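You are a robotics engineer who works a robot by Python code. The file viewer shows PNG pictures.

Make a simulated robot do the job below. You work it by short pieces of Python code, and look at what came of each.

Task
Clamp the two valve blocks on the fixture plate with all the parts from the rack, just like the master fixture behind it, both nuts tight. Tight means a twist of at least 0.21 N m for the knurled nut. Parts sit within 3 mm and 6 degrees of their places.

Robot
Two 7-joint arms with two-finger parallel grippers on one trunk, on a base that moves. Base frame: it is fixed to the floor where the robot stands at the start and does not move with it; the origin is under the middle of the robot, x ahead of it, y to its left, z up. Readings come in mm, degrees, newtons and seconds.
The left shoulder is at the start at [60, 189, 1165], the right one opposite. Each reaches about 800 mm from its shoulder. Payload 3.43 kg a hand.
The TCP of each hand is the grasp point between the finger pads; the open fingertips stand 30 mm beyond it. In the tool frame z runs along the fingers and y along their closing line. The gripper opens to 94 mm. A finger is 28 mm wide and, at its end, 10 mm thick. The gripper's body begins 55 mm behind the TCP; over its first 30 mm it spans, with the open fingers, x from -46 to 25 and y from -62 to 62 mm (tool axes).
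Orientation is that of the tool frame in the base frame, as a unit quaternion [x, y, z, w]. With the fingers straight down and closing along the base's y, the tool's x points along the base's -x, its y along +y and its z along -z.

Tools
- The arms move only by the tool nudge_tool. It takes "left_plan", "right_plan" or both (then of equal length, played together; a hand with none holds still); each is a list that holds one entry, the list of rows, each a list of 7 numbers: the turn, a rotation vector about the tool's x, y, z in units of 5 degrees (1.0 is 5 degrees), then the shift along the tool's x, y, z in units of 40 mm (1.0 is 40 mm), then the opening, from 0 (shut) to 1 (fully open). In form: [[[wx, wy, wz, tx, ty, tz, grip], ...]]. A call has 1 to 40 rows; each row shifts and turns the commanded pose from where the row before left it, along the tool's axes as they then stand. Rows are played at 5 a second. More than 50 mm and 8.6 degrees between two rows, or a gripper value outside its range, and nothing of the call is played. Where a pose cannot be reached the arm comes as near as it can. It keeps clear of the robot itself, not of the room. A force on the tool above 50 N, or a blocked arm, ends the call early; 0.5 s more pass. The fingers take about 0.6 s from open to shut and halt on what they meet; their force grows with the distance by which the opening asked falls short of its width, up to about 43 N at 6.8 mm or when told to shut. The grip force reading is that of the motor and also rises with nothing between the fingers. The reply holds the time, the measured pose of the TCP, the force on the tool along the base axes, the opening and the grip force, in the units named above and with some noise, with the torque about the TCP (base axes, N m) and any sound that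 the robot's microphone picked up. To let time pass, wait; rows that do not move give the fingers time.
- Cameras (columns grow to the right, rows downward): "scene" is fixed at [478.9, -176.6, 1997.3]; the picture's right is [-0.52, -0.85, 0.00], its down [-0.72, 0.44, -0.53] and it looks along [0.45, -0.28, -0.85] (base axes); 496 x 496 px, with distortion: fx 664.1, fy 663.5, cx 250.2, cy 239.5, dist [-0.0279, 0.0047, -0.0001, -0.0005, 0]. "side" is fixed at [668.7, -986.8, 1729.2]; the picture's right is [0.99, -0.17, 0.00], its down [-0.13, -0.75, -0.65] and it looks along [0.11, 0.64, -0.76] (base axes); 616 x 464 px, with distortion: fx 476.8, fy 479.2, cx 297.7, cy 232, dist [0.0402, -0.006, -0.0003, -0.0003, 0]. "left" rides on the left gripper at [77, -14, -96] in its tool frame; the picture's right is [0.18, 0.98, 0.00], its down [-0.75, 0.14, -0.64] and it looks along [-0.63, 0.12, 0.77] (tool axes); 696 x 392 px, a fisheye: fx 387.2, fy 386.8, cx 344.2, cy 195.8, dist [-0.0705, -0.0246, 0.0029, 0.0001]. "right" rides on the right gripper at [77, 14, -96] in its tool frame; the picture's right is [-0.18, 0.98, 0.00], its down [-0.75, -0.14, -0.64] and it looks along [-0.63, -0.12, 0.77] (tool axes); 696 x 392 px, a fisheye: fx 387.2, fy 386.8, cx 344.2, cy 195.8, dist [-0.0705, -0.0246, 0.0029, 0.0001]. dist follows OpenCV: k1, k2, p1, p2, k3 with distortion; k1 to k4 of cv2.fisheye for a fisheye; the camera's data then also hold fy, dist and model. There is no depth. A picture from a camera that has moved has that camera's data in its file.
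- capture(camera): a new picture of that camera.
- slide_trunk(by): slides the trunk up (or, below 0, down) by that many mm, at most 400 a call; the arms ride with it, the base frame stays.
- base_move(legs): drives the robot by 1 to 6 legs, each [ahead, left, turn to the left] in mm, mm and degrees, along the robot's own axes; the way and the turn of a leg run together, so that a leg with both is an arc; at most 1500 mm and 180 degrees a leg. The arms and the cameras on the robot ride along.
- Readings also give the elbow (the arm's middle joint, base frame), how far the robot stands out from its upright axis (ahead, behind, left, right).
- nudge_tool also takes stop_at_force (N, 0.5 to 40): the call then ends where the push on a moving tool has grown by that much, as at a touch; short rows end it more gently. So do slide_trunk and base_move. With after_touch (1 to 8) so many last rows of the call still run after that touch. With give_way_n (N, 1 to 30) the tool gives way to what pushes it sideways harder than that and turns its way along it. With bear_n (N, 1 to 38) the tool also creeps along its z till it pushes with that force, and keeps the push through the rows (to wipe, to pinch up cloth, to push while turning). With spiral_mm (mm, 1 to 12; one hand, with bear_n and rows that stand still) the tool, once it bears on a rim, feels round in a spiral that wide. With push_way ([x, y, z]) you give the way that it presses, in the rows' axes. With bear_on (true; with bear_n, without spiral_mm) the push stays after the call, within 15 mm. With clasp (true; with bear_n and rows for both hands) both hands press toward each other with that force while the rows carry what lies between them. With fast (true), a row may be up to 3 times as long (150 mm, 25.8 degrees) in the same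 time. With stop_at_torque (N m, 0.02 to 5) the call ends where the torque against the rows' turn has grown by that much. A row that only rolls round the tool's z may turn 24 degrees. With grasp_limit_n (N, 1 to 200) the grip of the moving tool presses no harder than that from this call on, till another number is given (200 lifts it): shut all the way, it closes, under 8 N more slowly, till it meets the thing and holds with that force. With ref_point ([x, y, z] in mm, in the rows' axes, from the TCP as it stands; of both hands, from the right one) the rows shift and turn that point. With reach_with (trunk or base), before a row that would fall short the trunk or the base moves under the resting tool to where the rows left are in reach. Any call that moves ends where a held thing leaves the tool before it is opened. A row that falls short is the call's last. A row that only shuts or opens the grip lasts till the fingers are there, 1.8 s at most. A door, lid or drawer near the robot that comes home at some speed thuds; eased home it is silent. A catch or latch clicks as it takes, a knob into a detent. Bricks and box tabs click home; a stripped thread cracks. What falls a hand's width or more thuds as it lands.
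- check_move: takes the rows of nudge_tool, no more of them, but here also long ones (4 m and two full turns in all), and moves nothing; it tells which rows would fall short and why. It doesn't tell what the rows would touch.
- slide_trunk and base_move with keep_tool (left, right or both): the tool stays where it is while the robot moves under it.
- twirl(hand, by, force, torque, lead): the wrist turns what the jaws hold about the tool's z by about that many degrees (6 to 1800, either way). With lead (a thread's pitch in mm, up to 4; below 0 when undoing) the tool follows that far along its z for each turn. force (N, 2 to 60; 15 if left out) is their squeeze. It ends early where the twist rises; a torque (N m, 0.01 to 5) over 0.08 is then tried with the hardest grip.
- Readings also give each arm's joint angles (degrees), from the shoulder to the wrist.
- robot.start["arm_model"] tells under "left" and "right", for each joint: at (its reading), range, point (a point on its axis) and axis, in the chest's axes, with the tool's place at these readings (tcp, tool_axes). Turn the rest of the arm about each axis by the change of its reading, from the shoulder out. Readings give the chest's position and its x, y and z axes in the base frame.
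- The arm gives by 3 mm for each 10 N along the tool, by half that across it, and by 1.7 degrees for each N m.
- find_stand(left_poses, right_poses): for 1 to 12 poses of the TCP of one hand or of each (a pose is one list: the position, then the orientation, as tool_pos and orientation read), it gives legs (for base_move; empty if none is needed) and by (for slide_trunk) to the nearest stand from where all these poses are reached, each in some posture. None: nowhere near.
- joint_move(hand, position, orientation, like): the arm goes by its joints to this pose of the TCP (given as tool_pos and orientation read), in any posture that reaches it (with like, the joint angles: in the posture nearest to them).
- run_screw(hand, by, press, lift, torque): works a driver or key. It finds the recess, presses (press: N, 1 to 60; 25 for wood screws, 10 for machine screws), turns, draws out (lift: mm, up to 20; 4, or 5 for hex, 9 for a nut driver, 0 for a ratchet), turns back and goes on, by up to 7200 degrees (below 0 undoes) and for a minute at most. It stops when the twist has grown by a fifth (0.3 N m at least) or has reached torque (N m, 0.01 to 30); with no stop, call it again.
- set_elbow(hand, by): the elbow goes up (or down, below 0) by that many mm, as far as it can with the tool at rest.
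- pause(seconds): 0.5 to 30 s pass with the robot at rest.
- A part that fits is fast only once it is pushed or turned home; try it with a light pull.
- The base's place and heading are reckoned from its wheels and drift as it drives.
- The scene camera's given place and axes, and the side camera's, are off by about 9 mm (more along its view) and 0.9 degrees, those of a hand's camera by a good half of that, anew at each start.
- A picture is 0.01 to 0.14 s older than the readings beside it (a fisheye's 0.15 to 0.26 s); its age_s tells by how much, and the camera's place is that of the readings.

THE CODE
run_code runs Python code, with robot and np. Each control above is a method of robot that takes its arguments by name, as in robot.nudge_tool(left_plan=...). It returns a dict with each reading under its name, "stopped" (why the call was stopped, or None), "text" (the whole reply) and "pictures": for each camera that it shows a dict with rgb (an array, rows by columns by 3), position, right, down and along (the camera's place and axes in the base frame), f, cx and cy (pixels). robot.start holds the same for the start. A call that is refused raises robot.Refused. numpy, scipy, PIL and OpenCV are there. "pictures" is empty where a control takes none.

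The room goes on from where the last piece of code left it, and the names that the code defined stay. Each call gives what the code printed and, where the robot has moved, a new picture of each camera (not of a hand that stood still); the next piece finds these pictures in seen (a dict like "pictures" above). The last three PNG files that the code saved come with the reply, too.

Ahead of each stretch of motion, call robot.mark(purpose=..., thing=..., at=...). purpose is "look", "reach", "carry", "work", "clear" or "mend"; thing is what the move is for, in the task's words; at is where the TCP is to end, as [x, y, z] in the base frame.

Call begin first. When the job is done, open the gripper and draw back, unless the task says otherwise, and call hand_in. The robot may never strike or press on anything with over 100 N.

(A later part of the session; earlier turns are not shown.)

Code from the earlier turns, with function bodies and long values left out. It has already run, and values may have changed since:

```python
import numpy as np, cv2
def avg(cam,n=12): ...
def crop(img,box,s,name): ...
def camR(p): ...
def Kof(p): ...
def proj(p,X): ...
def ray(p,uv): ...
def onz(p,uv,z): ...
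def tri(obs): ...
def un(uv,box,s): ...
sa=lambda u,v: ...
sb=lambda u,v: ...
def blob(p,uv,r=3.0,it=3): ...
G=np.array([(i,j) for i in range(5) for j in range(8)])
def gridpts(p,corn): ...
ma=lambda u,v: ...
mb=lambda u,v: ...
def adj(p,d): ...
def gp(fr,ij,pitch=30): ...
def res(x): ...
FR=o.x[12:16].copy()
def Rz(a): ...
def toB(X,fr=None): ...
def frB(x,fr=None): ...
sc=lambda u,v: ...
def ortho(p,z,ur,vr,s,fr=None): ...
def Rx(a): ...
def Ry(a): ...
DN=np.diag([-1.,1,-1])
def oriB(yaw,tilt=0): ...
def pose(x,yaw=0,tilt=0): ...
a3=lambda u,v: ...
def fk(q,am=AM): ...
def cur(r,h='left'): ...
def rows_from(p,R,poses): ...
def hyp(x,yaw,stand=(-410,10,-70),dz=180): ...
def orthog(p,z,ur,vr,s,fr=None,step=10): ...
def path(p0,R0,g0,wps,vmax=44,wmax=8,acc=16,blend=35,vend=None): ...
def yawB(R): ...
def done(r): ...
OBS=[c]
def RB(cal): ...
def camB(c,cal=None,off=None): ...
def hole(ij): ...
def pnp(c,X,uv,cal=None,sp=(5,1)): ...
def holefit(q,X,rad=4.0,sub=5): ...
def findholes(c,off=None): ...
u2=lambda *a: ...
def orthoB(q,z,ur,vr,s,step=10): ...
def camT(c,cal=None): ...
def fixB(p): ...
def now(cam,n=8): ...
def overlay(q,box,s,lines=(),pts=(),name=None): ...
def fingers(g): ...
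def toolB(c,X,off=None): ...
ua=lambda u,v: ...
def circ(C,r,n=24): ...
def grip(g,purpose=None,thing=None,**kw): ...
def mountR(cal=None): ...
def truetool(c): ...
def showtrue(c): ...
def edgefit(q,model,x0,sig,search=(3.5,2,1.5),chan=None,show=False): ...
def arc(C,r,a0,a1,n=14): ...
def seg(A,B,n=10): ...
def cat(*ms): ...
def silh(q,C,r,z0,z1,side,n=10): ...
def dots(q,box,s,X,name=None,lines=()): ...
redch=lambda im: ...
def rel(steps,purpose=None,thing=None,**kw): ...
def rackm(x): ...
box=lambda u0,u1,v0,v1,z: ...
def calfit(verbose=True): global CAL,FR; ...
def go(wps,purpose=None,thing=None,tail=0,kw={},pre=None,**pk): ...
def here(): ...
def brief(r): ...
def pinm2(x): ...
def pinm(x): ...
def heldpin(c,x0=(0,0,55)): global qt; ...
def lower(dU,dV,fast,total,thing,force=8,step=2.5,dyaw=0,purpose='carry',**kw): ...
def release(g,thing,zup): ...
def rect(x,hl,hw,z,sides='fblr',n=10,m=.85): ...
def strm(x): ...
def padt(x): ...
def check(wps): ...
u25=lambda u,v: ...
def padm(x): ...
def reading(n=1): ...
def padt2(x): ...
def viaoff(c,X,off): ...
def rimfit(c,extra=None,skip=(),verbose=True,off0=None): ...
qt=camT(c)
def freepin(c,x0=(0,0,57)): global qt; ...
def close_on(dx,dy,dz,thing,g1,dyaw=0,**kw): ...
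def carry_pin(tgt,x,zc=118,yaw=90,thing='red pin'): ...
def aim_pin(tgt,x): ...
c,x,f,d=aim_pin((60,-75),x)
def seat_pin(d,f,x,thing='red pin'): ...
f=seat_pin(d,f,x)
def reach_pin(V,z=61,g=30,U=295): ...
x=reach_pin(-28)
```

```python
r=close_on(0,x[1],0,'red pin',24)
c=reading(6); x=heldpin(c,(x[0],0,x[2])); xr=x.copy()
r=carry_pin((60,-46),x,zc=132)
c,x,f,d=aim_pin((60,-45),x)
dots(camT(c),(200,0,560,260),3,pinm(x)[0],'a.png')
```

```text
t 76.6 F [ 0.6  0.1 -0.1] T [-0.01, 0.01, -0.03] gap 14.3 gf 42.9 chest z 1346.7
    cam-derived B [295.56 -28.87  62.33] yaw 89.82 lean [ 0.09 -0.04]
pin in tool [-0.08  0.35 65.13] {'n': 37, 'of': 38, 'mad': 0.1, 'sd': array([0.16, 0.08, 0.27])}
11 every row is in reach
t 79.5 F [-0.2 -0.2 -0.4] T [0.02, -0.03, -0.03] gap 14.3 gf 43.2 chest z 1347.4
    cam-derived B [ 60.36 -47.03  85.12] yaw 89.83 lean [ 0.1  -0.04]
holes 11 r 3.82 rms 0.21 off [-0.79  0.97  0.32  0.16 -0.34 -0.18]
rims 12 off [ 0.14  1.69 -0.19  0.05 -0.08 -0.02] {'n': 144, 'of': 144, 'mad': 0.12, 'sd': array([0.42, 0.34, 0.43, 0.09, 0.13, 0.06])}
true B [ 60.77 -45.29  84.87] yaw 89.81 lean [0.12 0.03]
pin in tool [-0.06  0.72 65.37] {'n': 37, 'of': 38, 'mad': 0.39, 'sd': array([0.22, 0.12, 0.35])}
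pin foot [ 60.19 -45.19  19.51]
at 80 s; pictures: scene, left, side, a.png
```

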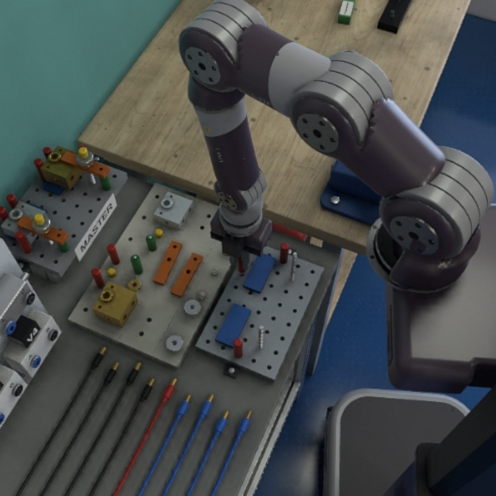

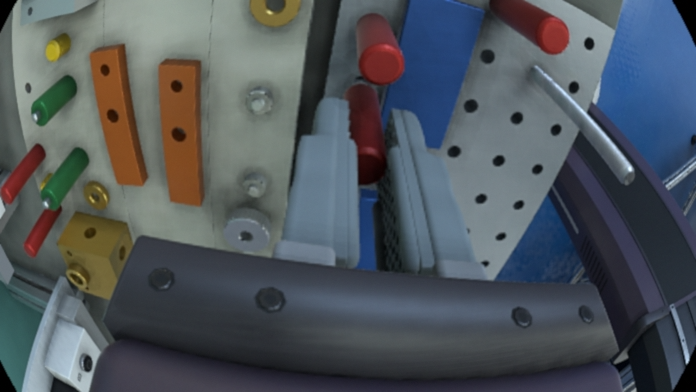

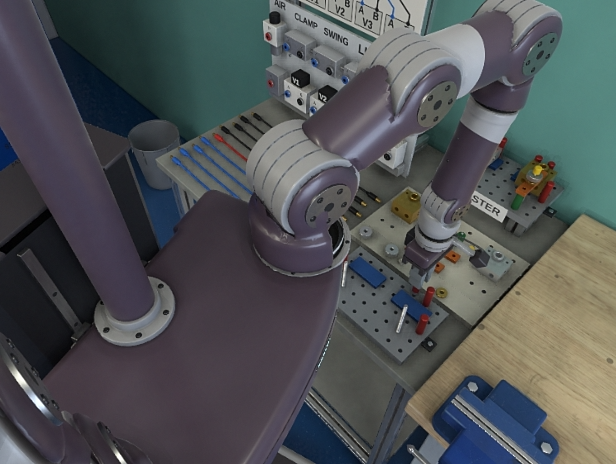

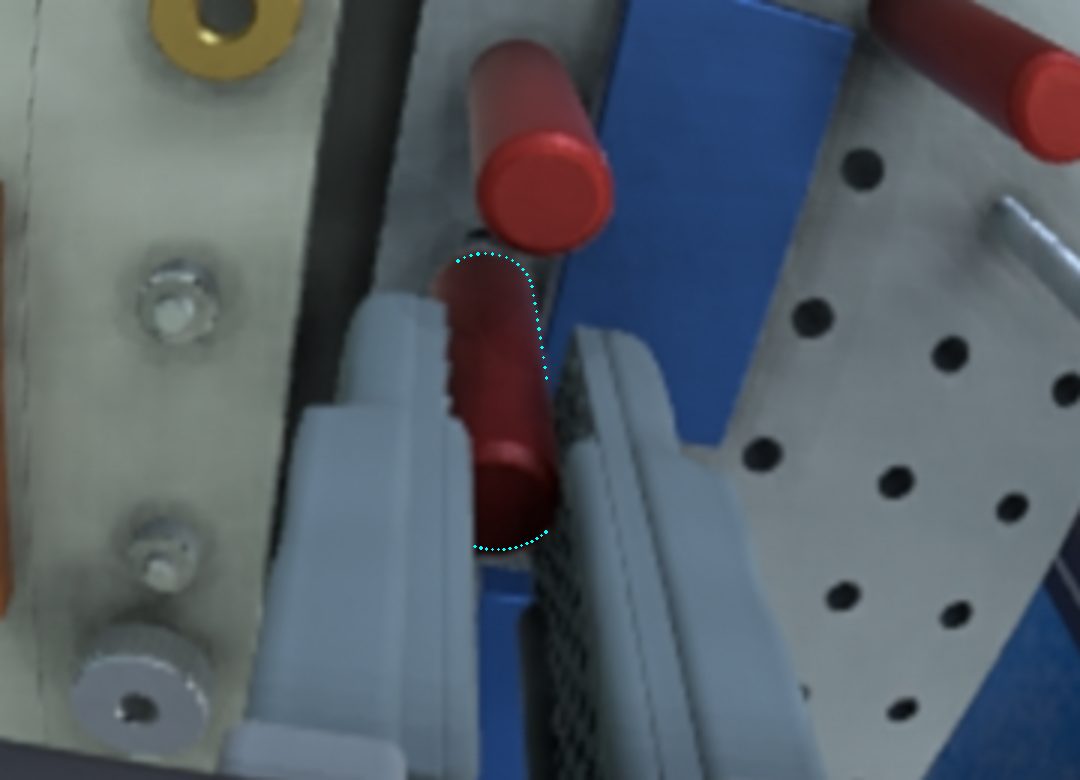

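```python
r=lower(-.4,.2,4,f[2]+5,'red pin',force=10)
c=reading(8); rimfit(c); p,R=showtrue(c); print('pin foot',(p+R@xr).round(2))
```

```text
t 82.2 F [-0.9  1.8 -1.3] T [0.13, 0.09, 0.01] gap 14.3 gf 43.0 chest z 1346.7
    ["stopped in row 10 (left hand): the force on the tool changed by as much as was asked; the commanded pose now lies on the row's line, as far along as the tool got"]
    cam-derived B [ 59.64 -46.55  66.21] yaw 89.85 lean [0.03 0.24]
holes 9 r 3.88 rms 0.07 off [-0.16  1.17 -0.77 -0.03 -0.22 -0.05]
rims 12 off [ 0.13  1.15 -1.21  0.   -0.1  -0.01] {'n': 144, 'of': 144, 'mad': 0.1, 'sd': array([0.33, 0.28, 0.36, 0.08, 0.11, 0.05])}
true B [ 60.03 -45.42  64.88] yaw 89.84 lean [0.07 0.26]
pin foot [ 59.75 -45.04  -0.25]
at 82 s; pictures: scene, left, side
```

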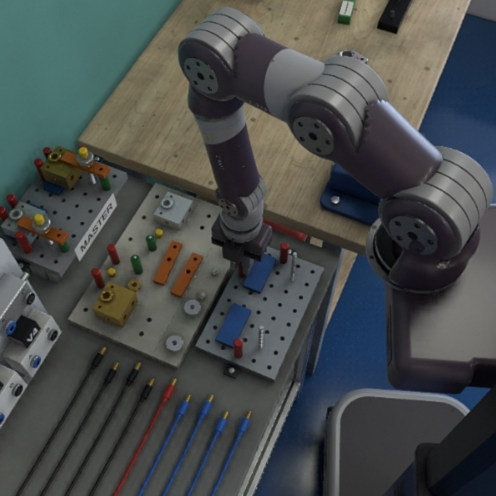

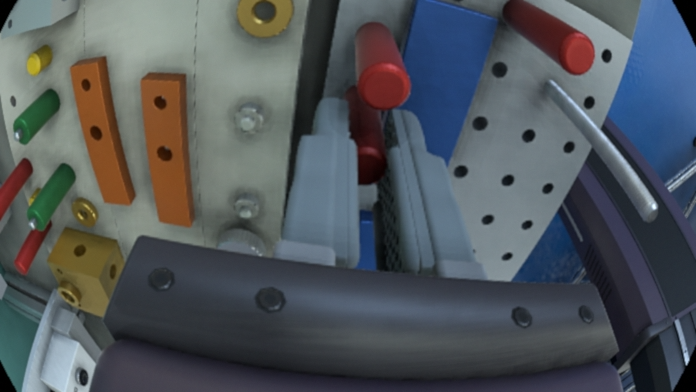

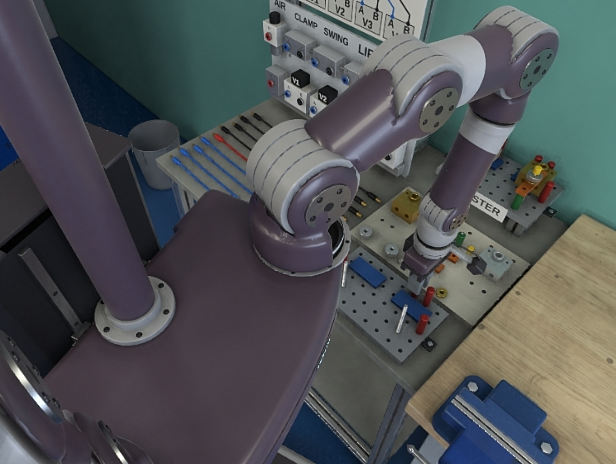

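```python
x=reach_pin(26.5,z=60)
```

```text
t 82.8 F [-0.6 -0.6  0.3] T [0.04, 0.02, 0.0] gap 28.4 gf 0.1 chest z 1346.7
    cam-derived B [ 59.84 -47.87  63.96] yaw 89.76 lean [ 0.28 -0.05]
11 every row is in reach
t 85.5 F [0.4 0.2 1.1] T [-0.01, 0.02, -0.01] gap 30.6 gf 0.0 chest z 1346.6
    cam-derived B [294.96  29.78  58.51] yaw 90.17 lean [-0.13 -0.17]
pin in tool [ 2.49 -0.37 59.32] {'n': 48, 'of': 48, 'mad': 0.14, 'sd': array([0.15, 0.05, 0.23])}
at 86 s; pictures: scene, left, side, a.png
```

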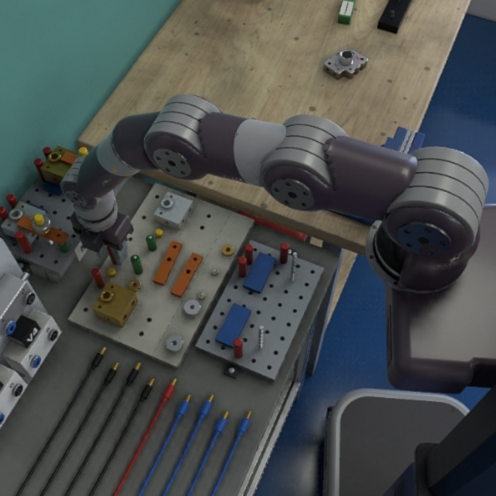

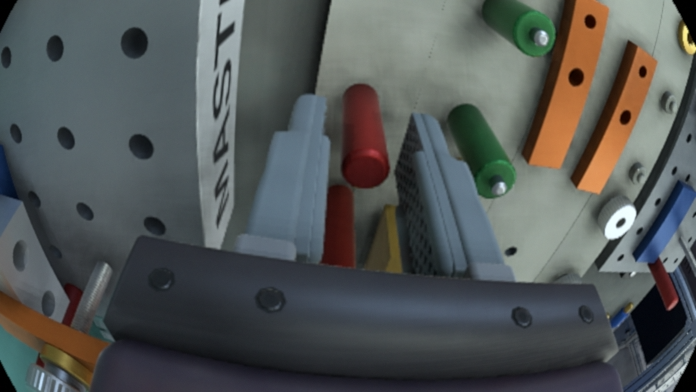

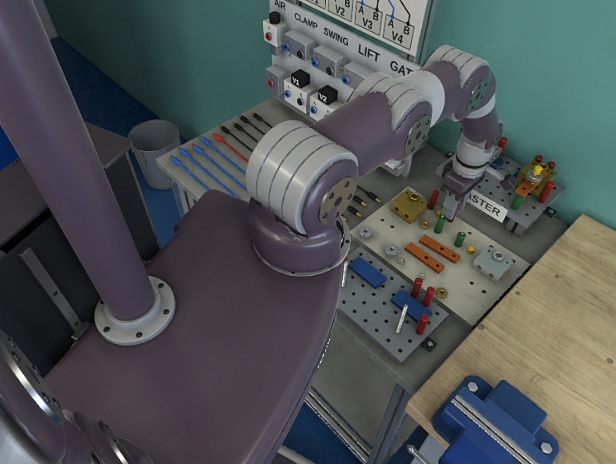

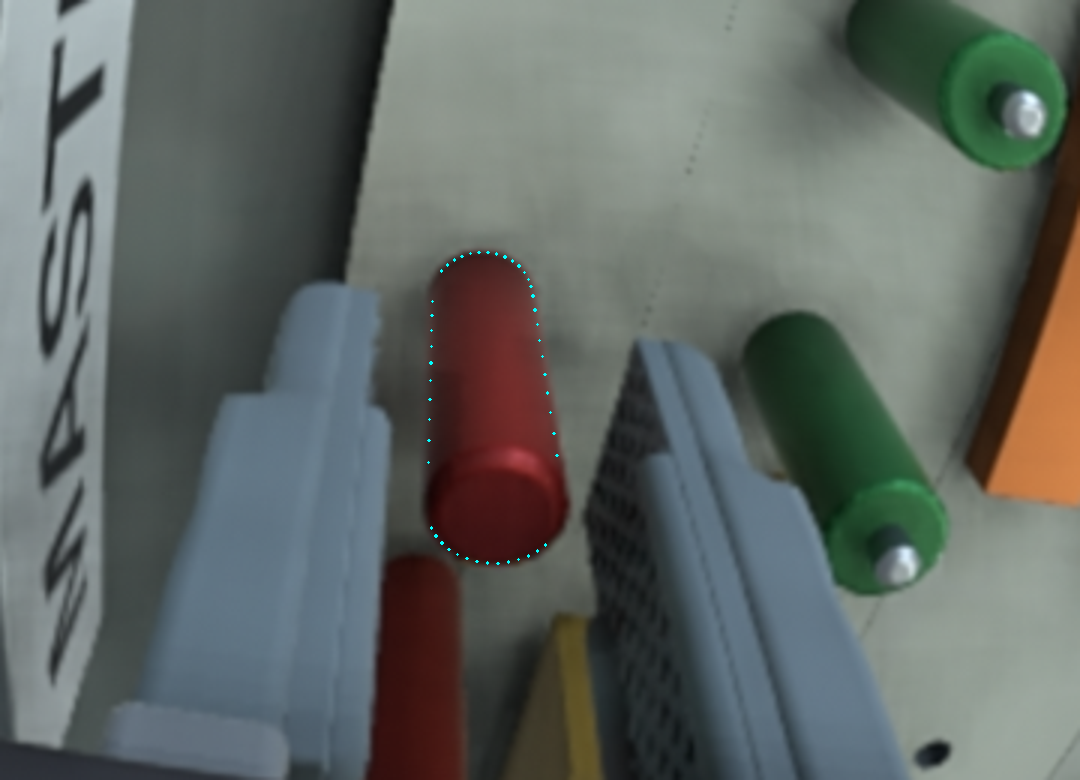

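```python
r=close_on(0,x[1],0,'red pin',24)
c=reading(6); x=heldpin(c,(x[0],0,x[2])); xr=x.copy()
r=carry_pin((60,74),x,zc=142)
c,x,f,d=aim_pin((60,75),x)
overlay(camB(c,None,c['off']),(140,0,696,280),2.5,[circ(hole(g),4) for g in G],name='a.png')
```

```text
t 86.1 F [-0.7 -0.6 -0.3] T [-0.01, -0.04, -0.01] gap 14.7 gf 43.2 chest z 1346.6
    cam-derived B [294.77  30.01  58.15] yaw 90.16 lean [-0.18 -0.15]
pin in tool [ 2.   -0.07 59.59] {'n': 37, 'of': 38, 'mad': 0.14, 'sd': array([0.16, 0.08, 0.27])}
12 every row is in reach
t 89.2 F [0.1 0.1 0.4] T [0.01, 0.02, 0.0] gap 14.6 gf 42.9 chest z 1348.1
    cam-derived B [59.12 75.79 81.51] yaw 90.24 lean [0.03 0.31]
holes 8 r 3.91 rms 0.05 off [-0.26  0.83 -0.28 -0.05 -0.13 -0.13]
rims 10 off [ 0.09  0.88 -0.36 -0.08 -0.04 -0.13] {'n': 120, 'of': 120, 'mad': 0.1, 'sd': array([0.48, 0.38, 0.42, 0.11, 0.16, 0.05])}
true B [59.54 76.55 81.  ] yaw 90.11 lean [0.01 0.26]
pin in tool [ 2.35  0.4  59.58] {'n': 36, 'of': 38, 'mad': 0.42, 'sd': array([0.2 , 0.11, 0.31])}
pin foot [59.15 74.46 21.41]
at 89 s; pictures: scene, left, side, a.png
```

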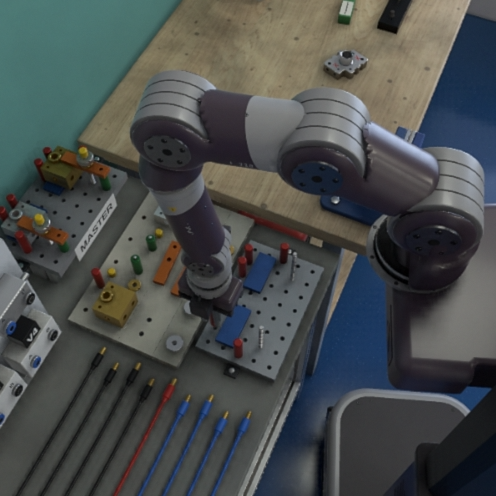

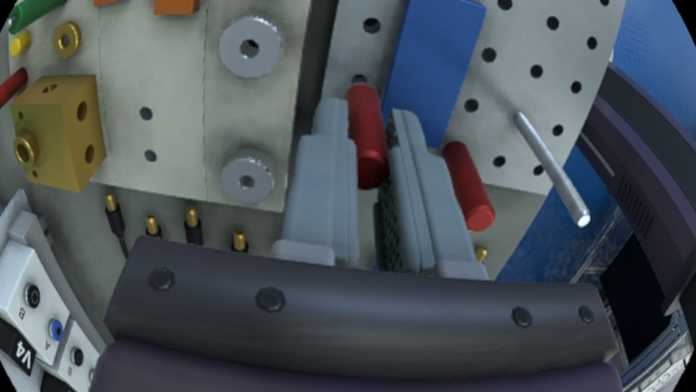

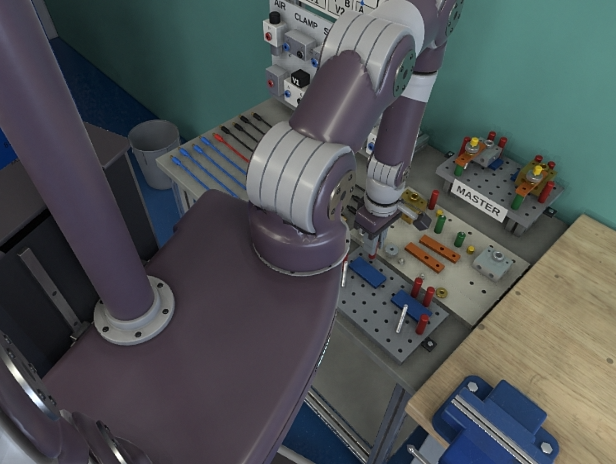

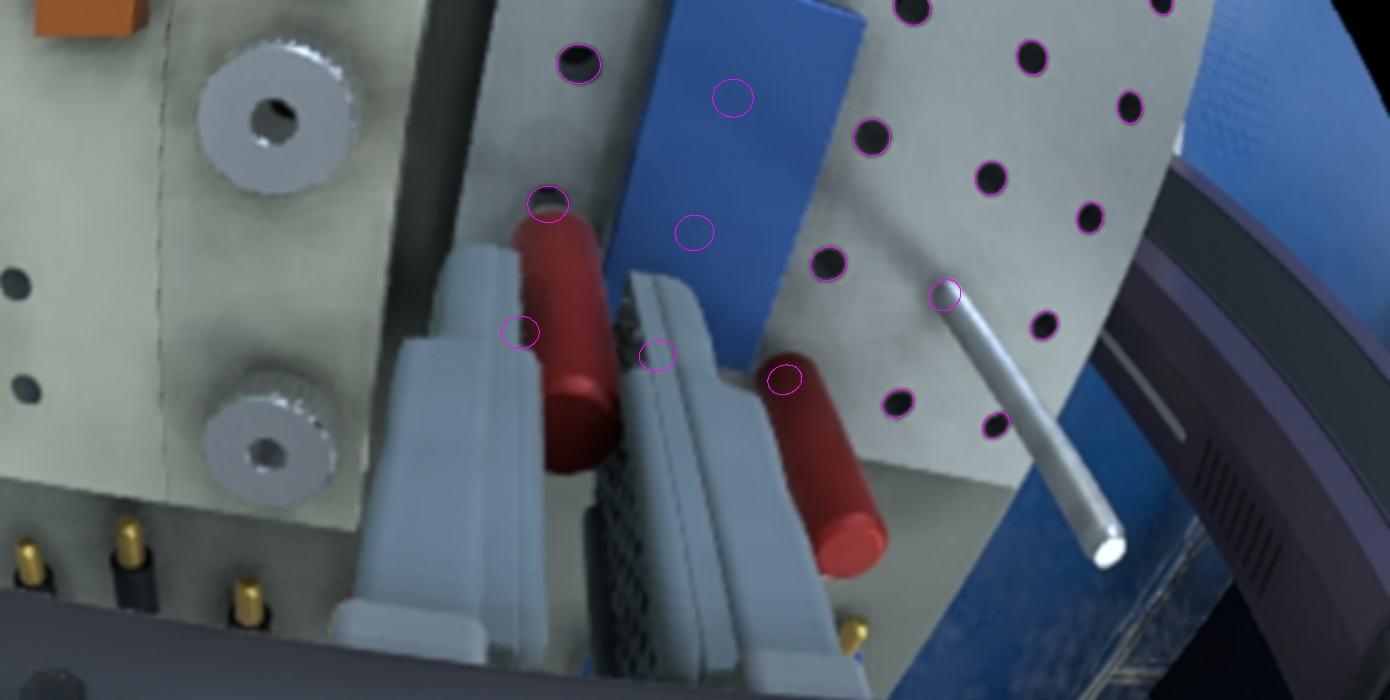

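```python
r=lower(.5,.3,5,f[2]+5,'red pin',force=10)
c=reading(8); rimfit(c); p,R=showtrue(c); print('pin foot',(p+R@xr).round(2))
```

```text
t 91.7 F [-0.5  0.5 -0.1] T [-0.02, 0.08, 0.03] gap 14.6 gf 42.7 chest z 1348.0
    ["stopped in row 10 (left hand): the force on the tool changed by as much as was asked; the commanded pose now lies on the row's line, as far along as the tool got"]
    cam-derived B [60.65 75.73 60.48] yaw 90.03 lean [-0.01 -0.17]
holes 8 r 3.93 rms 0.04 off [-0.62  0.52 -0.6   0.22 -0.04  0.02]
rims 12 off [-0.35  0.69 -0.55  0.14  0.02  0.03] {'n': 144, 'of': 144, 'mad': 0.1, 'sd': array([0.3 , 0.26, 0.3 , 0.07, 0.11, 0.04])}
true B [60.3  76.62 60.07] yaw 90.05 lean [-0.09 -0.  ]
pin foot [60.28 74.62  0.49]
at 92 s; pictures: scene, left, side
```

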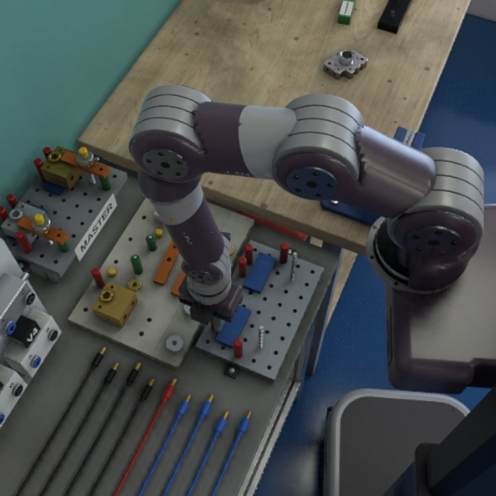

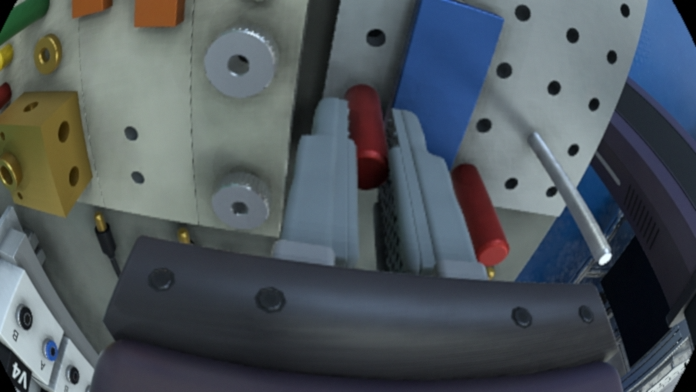

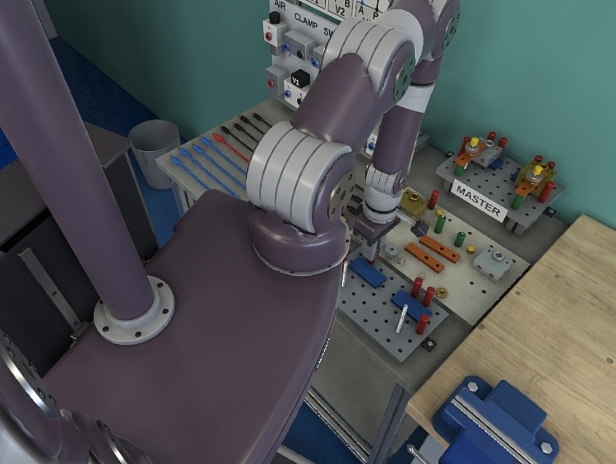

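```python
x=reach_pin(82,z=71,g=26)
```

```text
t 92.8 F [0.1 0.1 1. ] T [0.01, 0.01, 0.0] gap 27.6 gf 0.1 chest z 1348.1
    cam-derived B [60.12 75.11 59.14] yaw 90.22 lean [-0.09 -0.06]
11 every row is in reach
t 95.6 F [-0.5 -0.2  0.8] T [-0.01, -0.04, -0.05] gap 26.3 gf 0.1 chest z 1348.1
    cam-derived B [296.    79.39  72.06] yaw 89.79 lean [0.05 0.21]
pin in tool [-1.08  1.09 72.33] {'n': 45, 'of': 48, 'mad': 0.11, 'sd': array([0.16, 0.06, 0.26])}
at 96 s; pictures: scene, left, side, a.png
```

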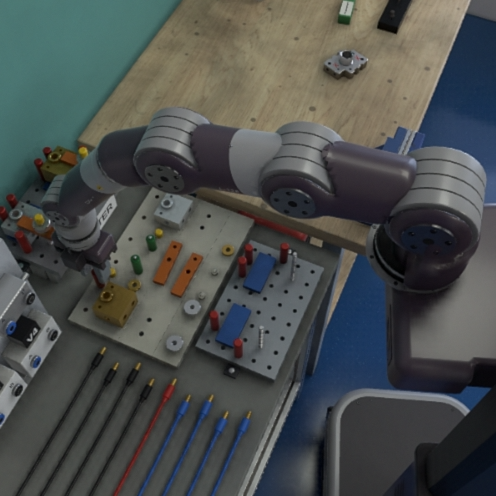

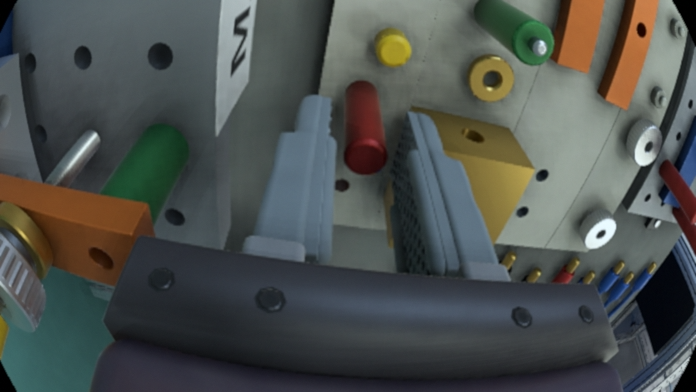

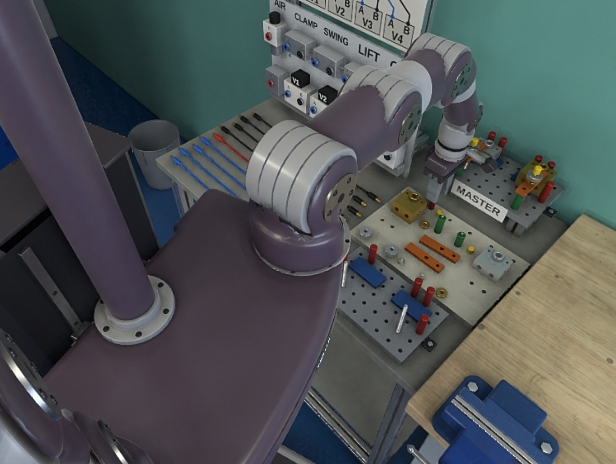

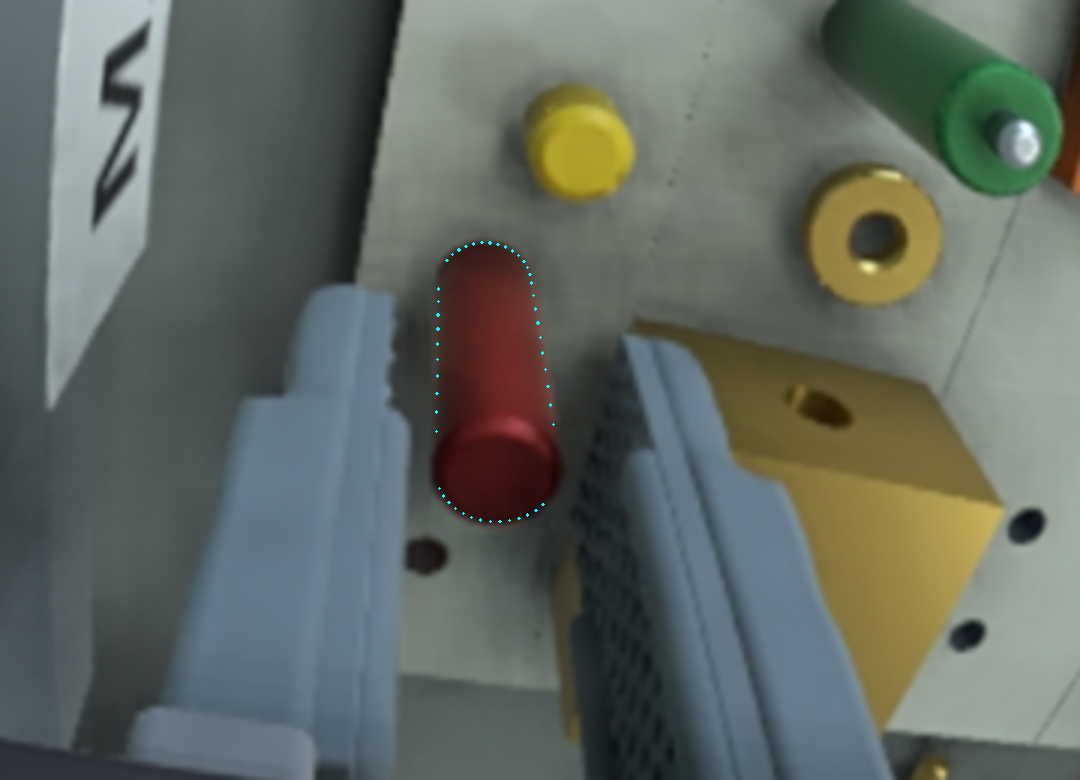

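```python
r=close_on(0,x[1],6,'red pin',21)
c=reading(6); x=heldpin(c,(x[0],0,x[2]-6)); xr=x.copy()
r=carry_pin((60,44),x,zc=136)
c,x,f,d=aim_pin((60,45),x); p,R=truetool(c); print('by rack seat',p+R@xr)
overlay(camB(c,None,c['off']),(140,0,696,280),2.5,[circ(hole(g),4) for g in G],name='a.png')
```

```text
t 96.7 F [0.5 0.4 1. ] T [0.05, -0.02, 0.03] gap 14.3 gf 43.2 chest z 1348.1
    cam-derived B [294.68  80.53  65.85] yaw 89.89 lean [-0.26  0.21]
pin in tool [-0.81 -0.32 66.9 ] {'n': 36, 'of': 38, 'mad': 0.21, 'sd': array([0.18, 0.09, 0.31])}
12 every row is in reach
t 100.0 F [ 0.  -0.1 -0.2] T [0.03, -0.02, 0.02] gap 14.3 gf 42.5 chest z 1345.4
    cam-derived B [58.27 43.88 85.08] yaw 89.84 lean [ 0.41 -0.09]
holes 12 r 3.90 rms 0.08 off [ 0.07  1.77 -1.    0.04 -0.01  0.04]
rims 13 off [ 0.4   1.83 -1.29  0.03  0.1   0.05] {'n': 153, 'of': 153, 'mad': 0.1, 'sd': array([0.41, 0.31, 0.37, 0.09, 0.13, 0.04])}
true B [58.53 45.7  83.81] yaw 89.89 lean [ 0.24 -0.04]
pin in tool [-0.53  0.27 67.15] {'n': 35, 'of': 38, 'mad': 0.35, 'sd': array([0.22, 0.11, 0.36])}
pin foot [58.53 46.19 16.66]
by rack seat [59.12828417 46.46066472 16.90781492]
at 100 s; pictures: scene, left, side, a.png
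```

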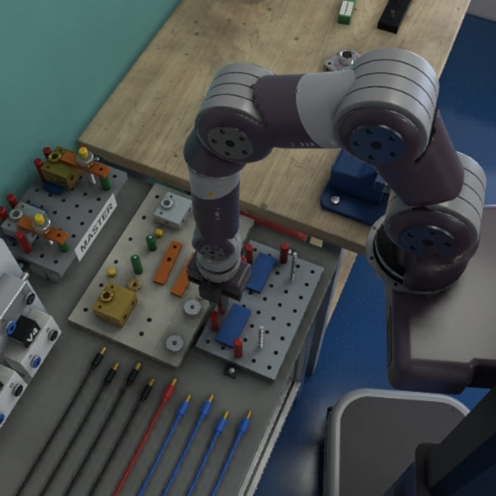

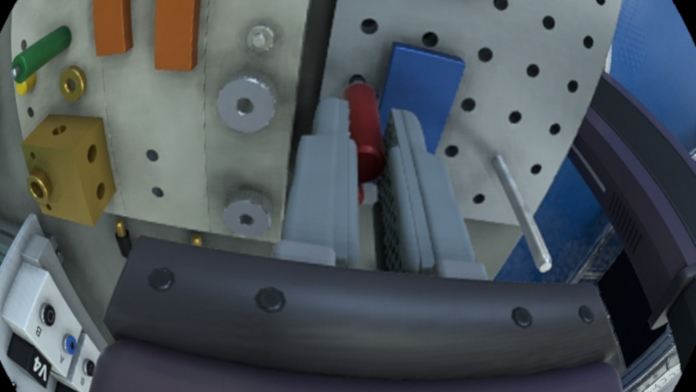

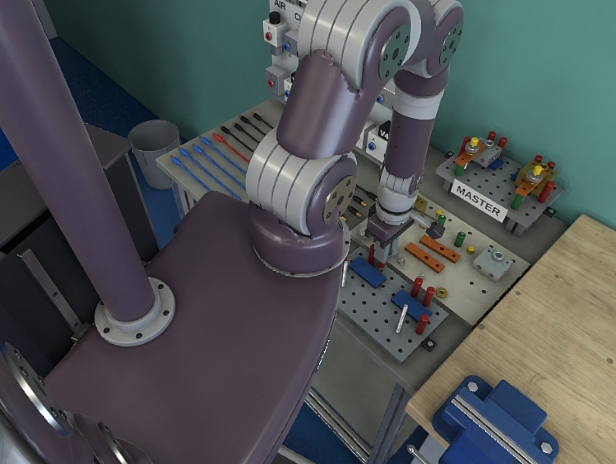

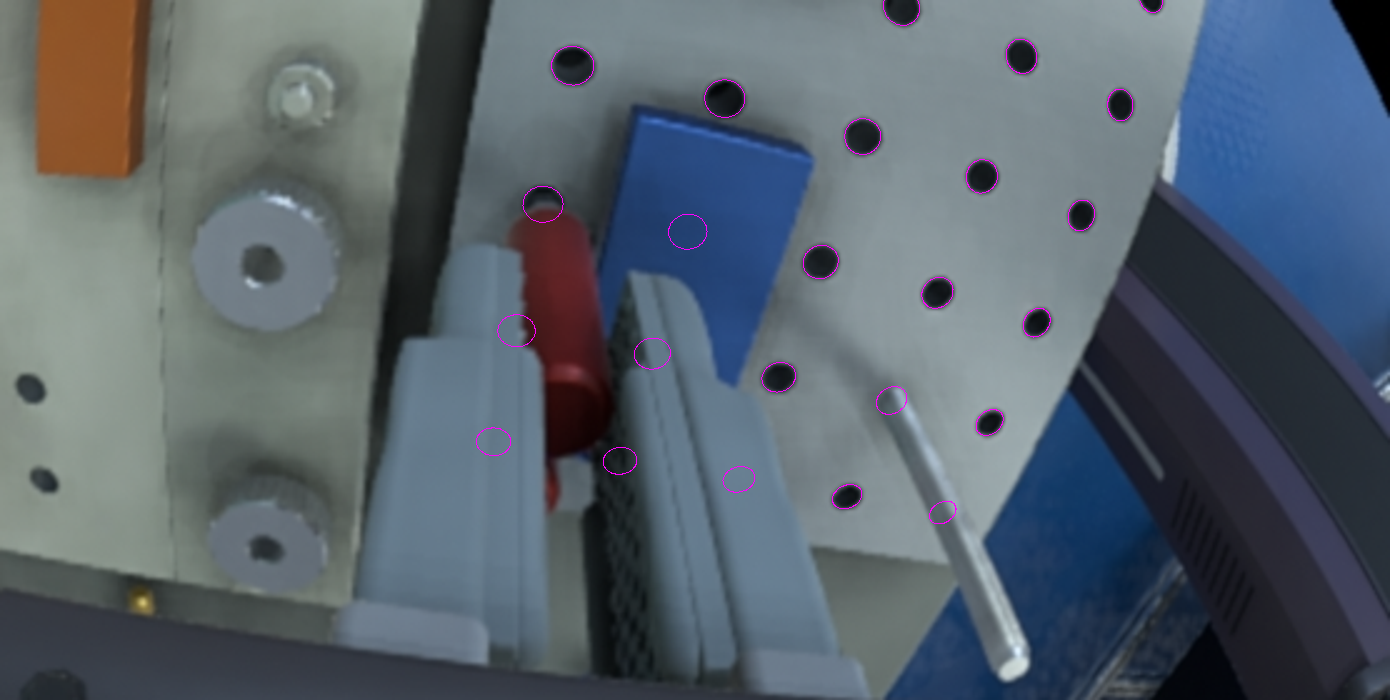

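```python
r=lower(1.1,-1.3,1,f[2]+5,'red pin',force=10)
c=reading(8); rimfit(c); p,R=showtrue(c); print('pin foot',(p+R@xr).round(2))
```

```text
t 102.6 F [-1.2 -0.7 -0.3] T [-0.05, 0.1, -0.02] gap 14.3 gf 42.4 chest z 1345.2
    ["stopped in row 10 (left hand): the force on the tool changed by as much as was asked; the commanded pose now lies on the row's line, as far along as the tool got"]
    cam-derived B [59.61 42.48 67.61] yaw 89.86 lean [ 0.21 -0.17]
holes 11 r 3.91 rms 0.05 off [-0.38  1.11  0.67  0.09 -0.14 -0.05]
rims 15 off [-0.37  1.22  0.62  0.06 -0.12 -0.04] {'n': 175, 'of': 176, 'mad': 0.1, 'sd': array([0.29, 0.23, 0.29, 0.07, 0.11, 0.04])}
true B [59.57 43.79 68.22] yaw 89.82 lean [ 0.27 -0.09]
pin foot [60.21 44.49  1.32]
at 103 s; pictures: scene, left, side
```

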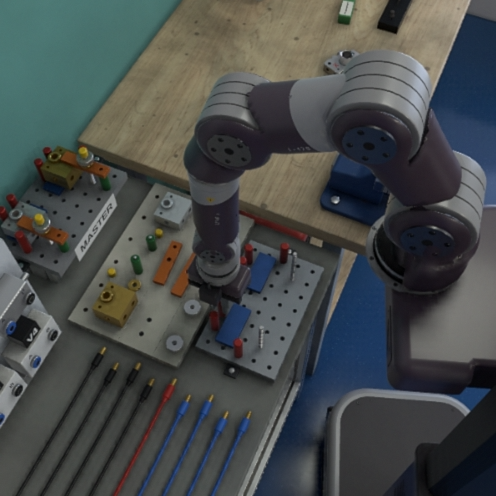

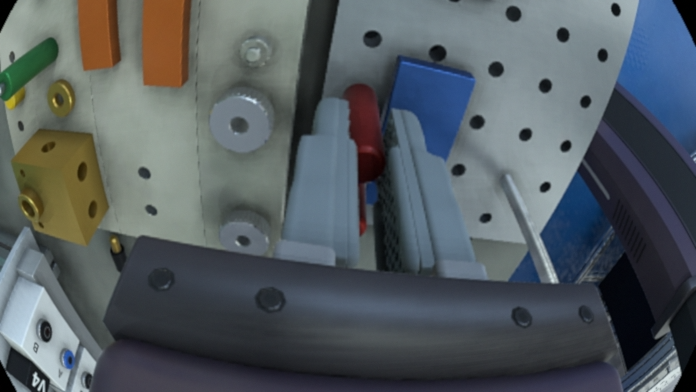

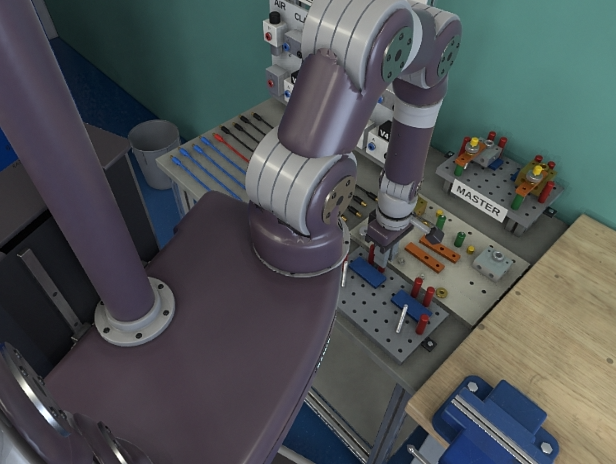

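```python
p,y=release(28,'red pin',110)
wp=[([p[0],p[1],112],90,28),([140,-25,112],55,50),([246,-115,100],0,70),([246,-115,62],0,70)]
if check(wp):
    r=go(wp,'reach','aluminium valve block',blend=25,tail=2)
    c=reading(8); q=camB(c); print(r['left_joint angles'])
    overlay(q,(140,0,640,280),2.8,[box(214,270,-85,-145,23.6),box(214,270,-85,-145,-2.4),circ((246.3,-58.9,12),7.5)],name='a.png')
```

```text
t 103.3 F [-0.1 -0.1  0.5] T [-0.01, 0.01, 0.0] gap 28.5 gf 0.1 chest z 1345.4
    cam-derived B [58.31 41.7  68.12] yaw 89.90 lean [ 0.34 -0.07]
17 every row is in reach
t 107.8 F [-0.1 -0.4  0.1] T [0.01, 0.01, 0.02] gap 70.4 gf 0.1 chest z 1346.1
    cam-derived B [ 247.5  -112.24   62.49] yaw 0.10 lean [ 0.01 -0.08]
[56.0, 70.1, 30.2, 45.1, 0.1, 34.6, 14.8]
at 108 s; pictures: scene, left, side, a.png
```

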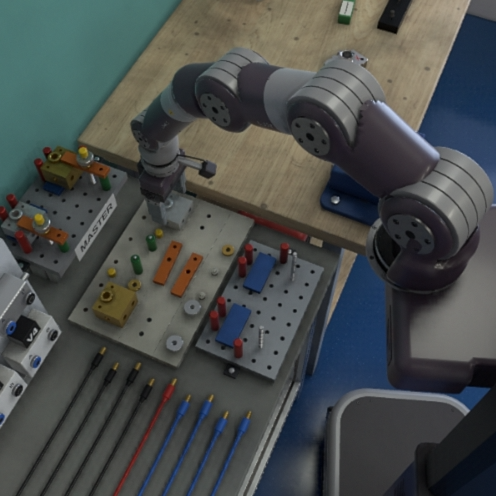

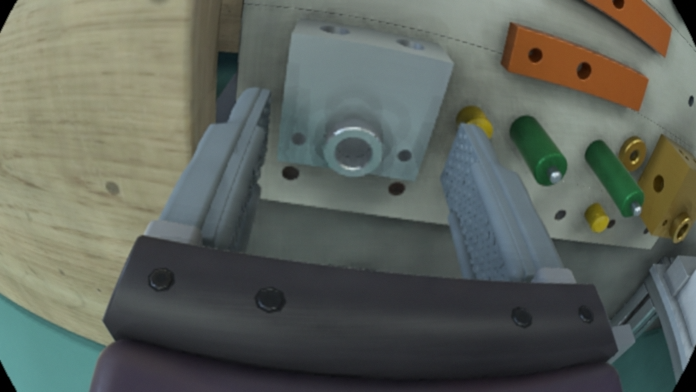

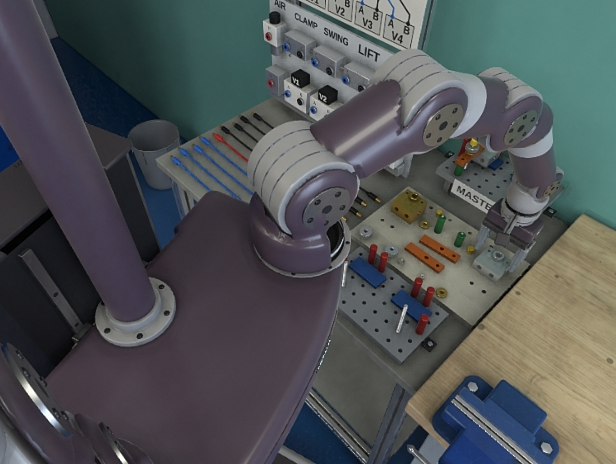

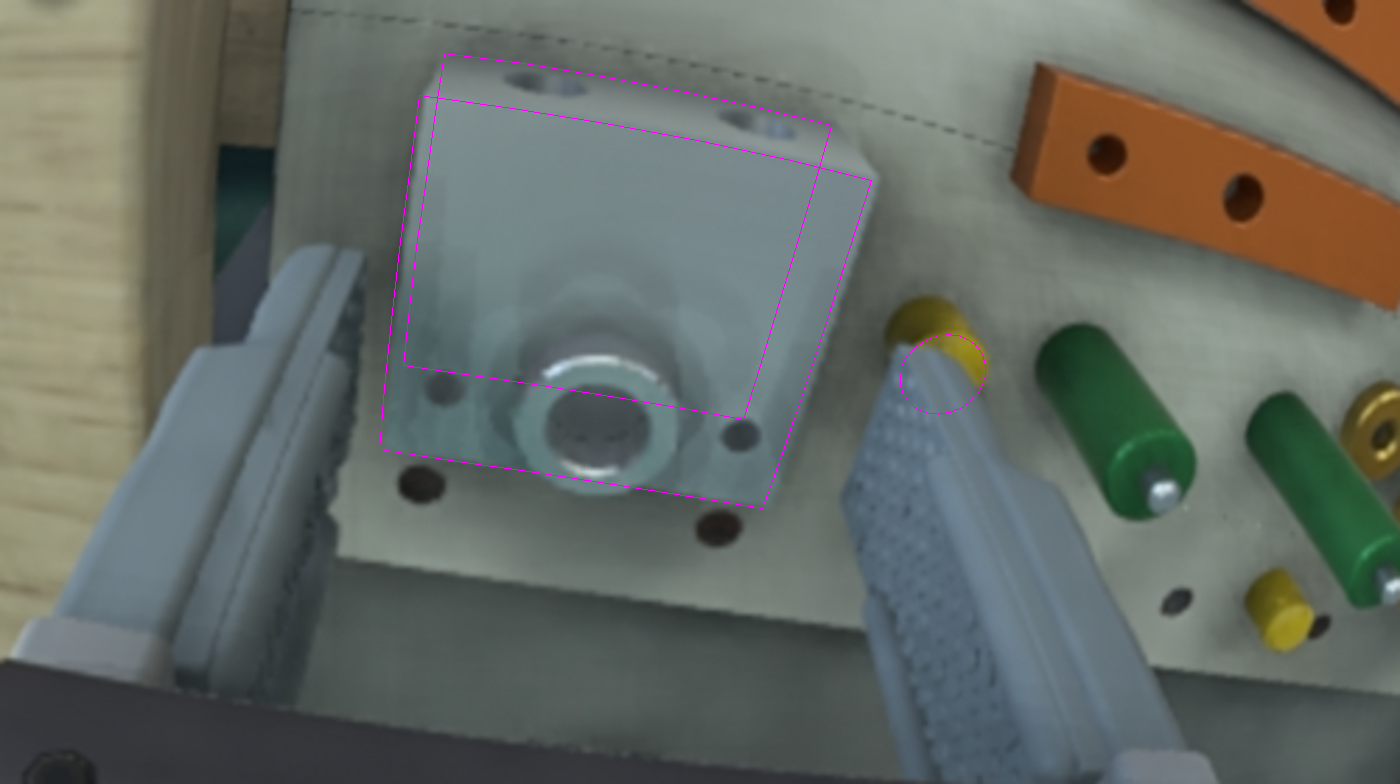

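```python
robot.mark(purpose='reach',thing='aluminium valve block',at=[float(v) for v in frB([246.5,-114.4,34])])
r=rel([(-.5,-1.2,-4,0,68),(-1,-2.1,-11,0,68),(-1,-2.1,-19,0,68),(-1,-2.1,-25,0,68),(-1,-2.1,-28,0,68),(-1,-2.1,-28,0,68)])
c1=reading(6)
r=grip(0)
c=reading(8); qt=camT(c)
def blk(x,h): return cat(rect(x,29.7,27.7,x[3],'b'),rect(x,29.7,27.7,x[3]+h-.5,'b'),rect([x[0]+21,x[1],x[2]],29.7,6,x[3],'lr',n=5))
L=[box(4.5-28,4.5+28,-30,30,10.6),box(4.5-28,4.5+28,-30,30,36.6)]
overlay(qt,(200,0,560,260),3.8,L,name='a.png')
```

```text
t 109.2 F [-0.4  0.1  0.7] T [-0.02, 0.03, -0.03] gap 68.6 gf 0.1 chest z 1346.1
    cam-derived B [ 248.05 -114.76   33.75] yaw 0.13 lean [-0.12  0.07]
t 110.3 F [0.4 0.3 0.1] T [0.01, 0.11, -0.04] gap 59.3 gf 42.6 chest z 1346.1
    cam-derived B [ 246.74 -115.58   35.29] yaw 0.23 lean [ 0.02 -0.11]
at 110 s; pictures: scene, left, side, a.png
```

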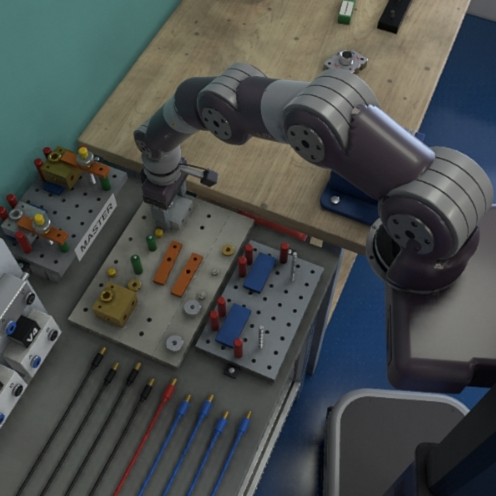

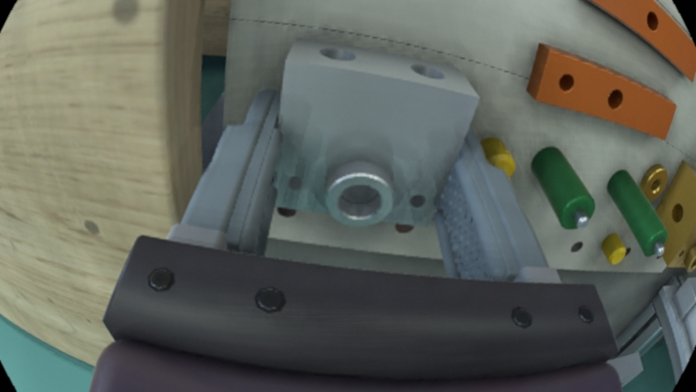

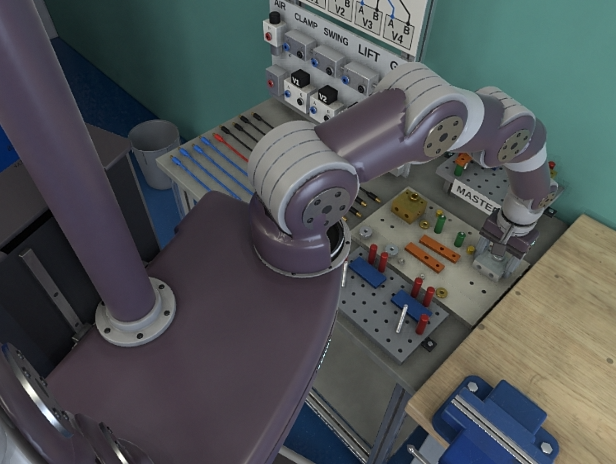

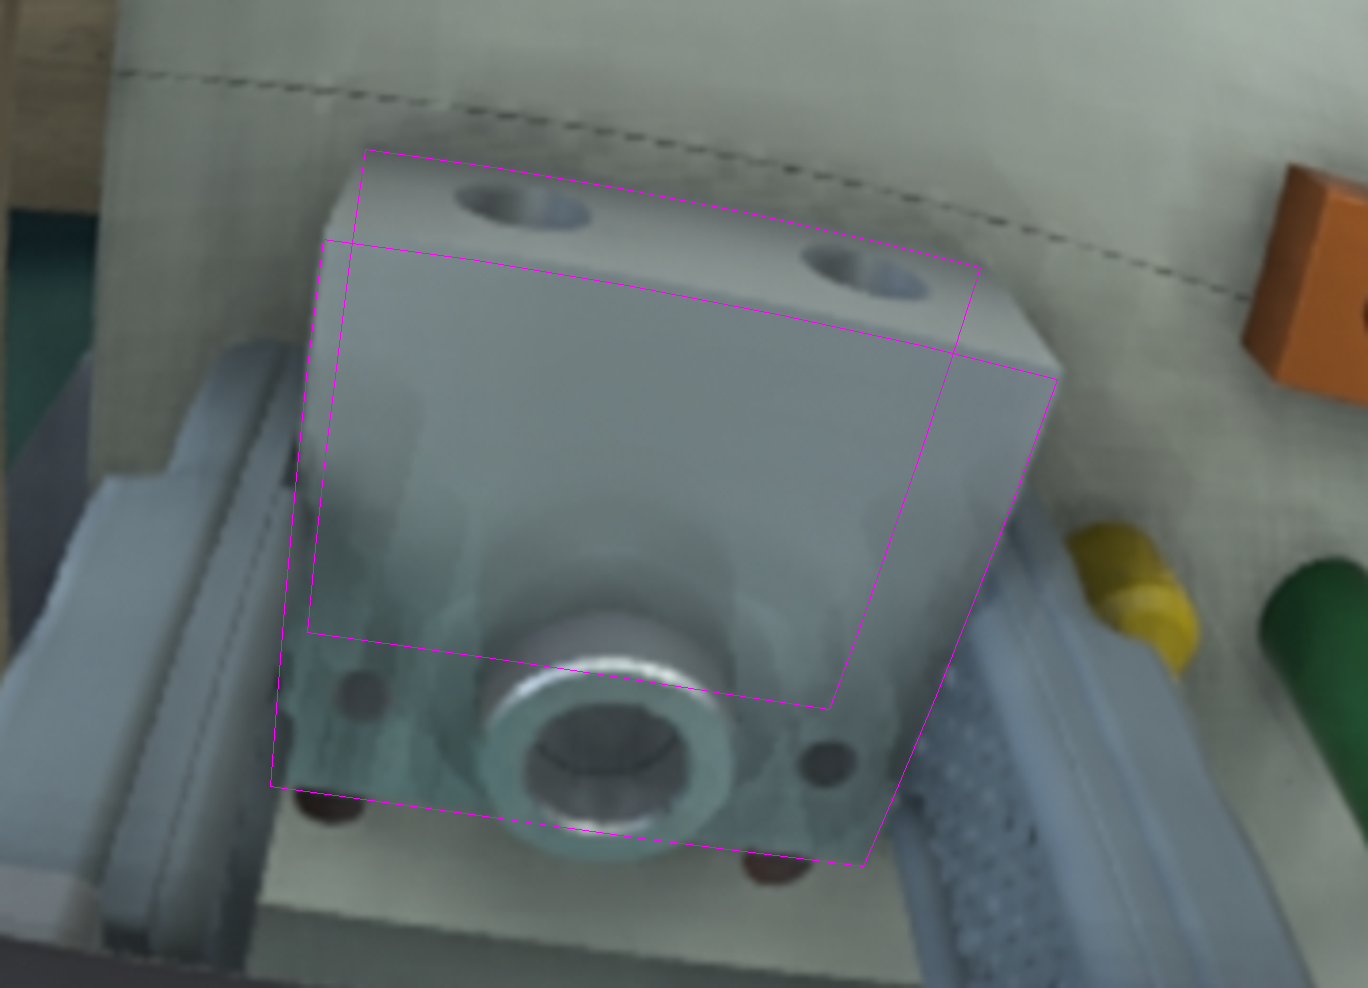

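```python
p,y=here()
wp=[([p[0],p[1],108],0,0),([60,35,110],0,0),([27,65,108],0,0),([27,65,99],0,0)]
if check(wp):
    r=go(wp,'carry','aluminium valve block',blend=30,tail=2,vmax=40,acc=12)
    c=reading(8); OBS.append(c); rimfit(c); p,R=showtrue(c); qt=camT(c)
    def blk(x,h=26): return cat(rect(x,29.8,27.8,x[3],'b'),rect(x,29.8,27.8,x[3]+h-.3,'b'),rect([x[0]+22,x[1]+22*np.radians(x[2]),x[2]],29.8,6,x[3],'lr',n=6),rect(x,29.8,27.8,x[3],'f',m=.9))
    x,inf=edgefit(qt,blk,[5,.3,0,10.6],[2,1,1,1]); print(x.round(2),inf,'block top centre',(p+R@[x[0],x[1],x[3]]).round(2))
    dots(qt,(140,0,640,280),2.8,blk(x)[0],'a.png')
```

```text
12 every row is in reach
t 114.2 F [-0.8  0.4 -1.7] T [0.01, -0.02, 0.03] gap 59.3 gf 43.7 chest z 1344.6
    cam-derived B [27.41 66.24 97.23] yaw 0.13 lean [0.17 0.04]
rims 9 off [-0.85  1.26  0.53 -0.07  0.05 -0.02] {'n': 105, 'of': 105, 'mad': 0.11, 'sd': array([0.56, 0.47, 0.3 , 0.13, 0.16, 0.05])}
true B [26.6  67.32 97.68] yaw 0.11 lean [ 0.05 -0.01]
[ 6.07 -0.16 -0.    9.32] {'n': 29, 'of': 42, 'mad': 0.16, 'sd': array([0.07, 0.07, 0.14, 0.11])} block top centre [20.54 67.15 88.35]
at 114 s; pictures: scene, left, side, a.png
```

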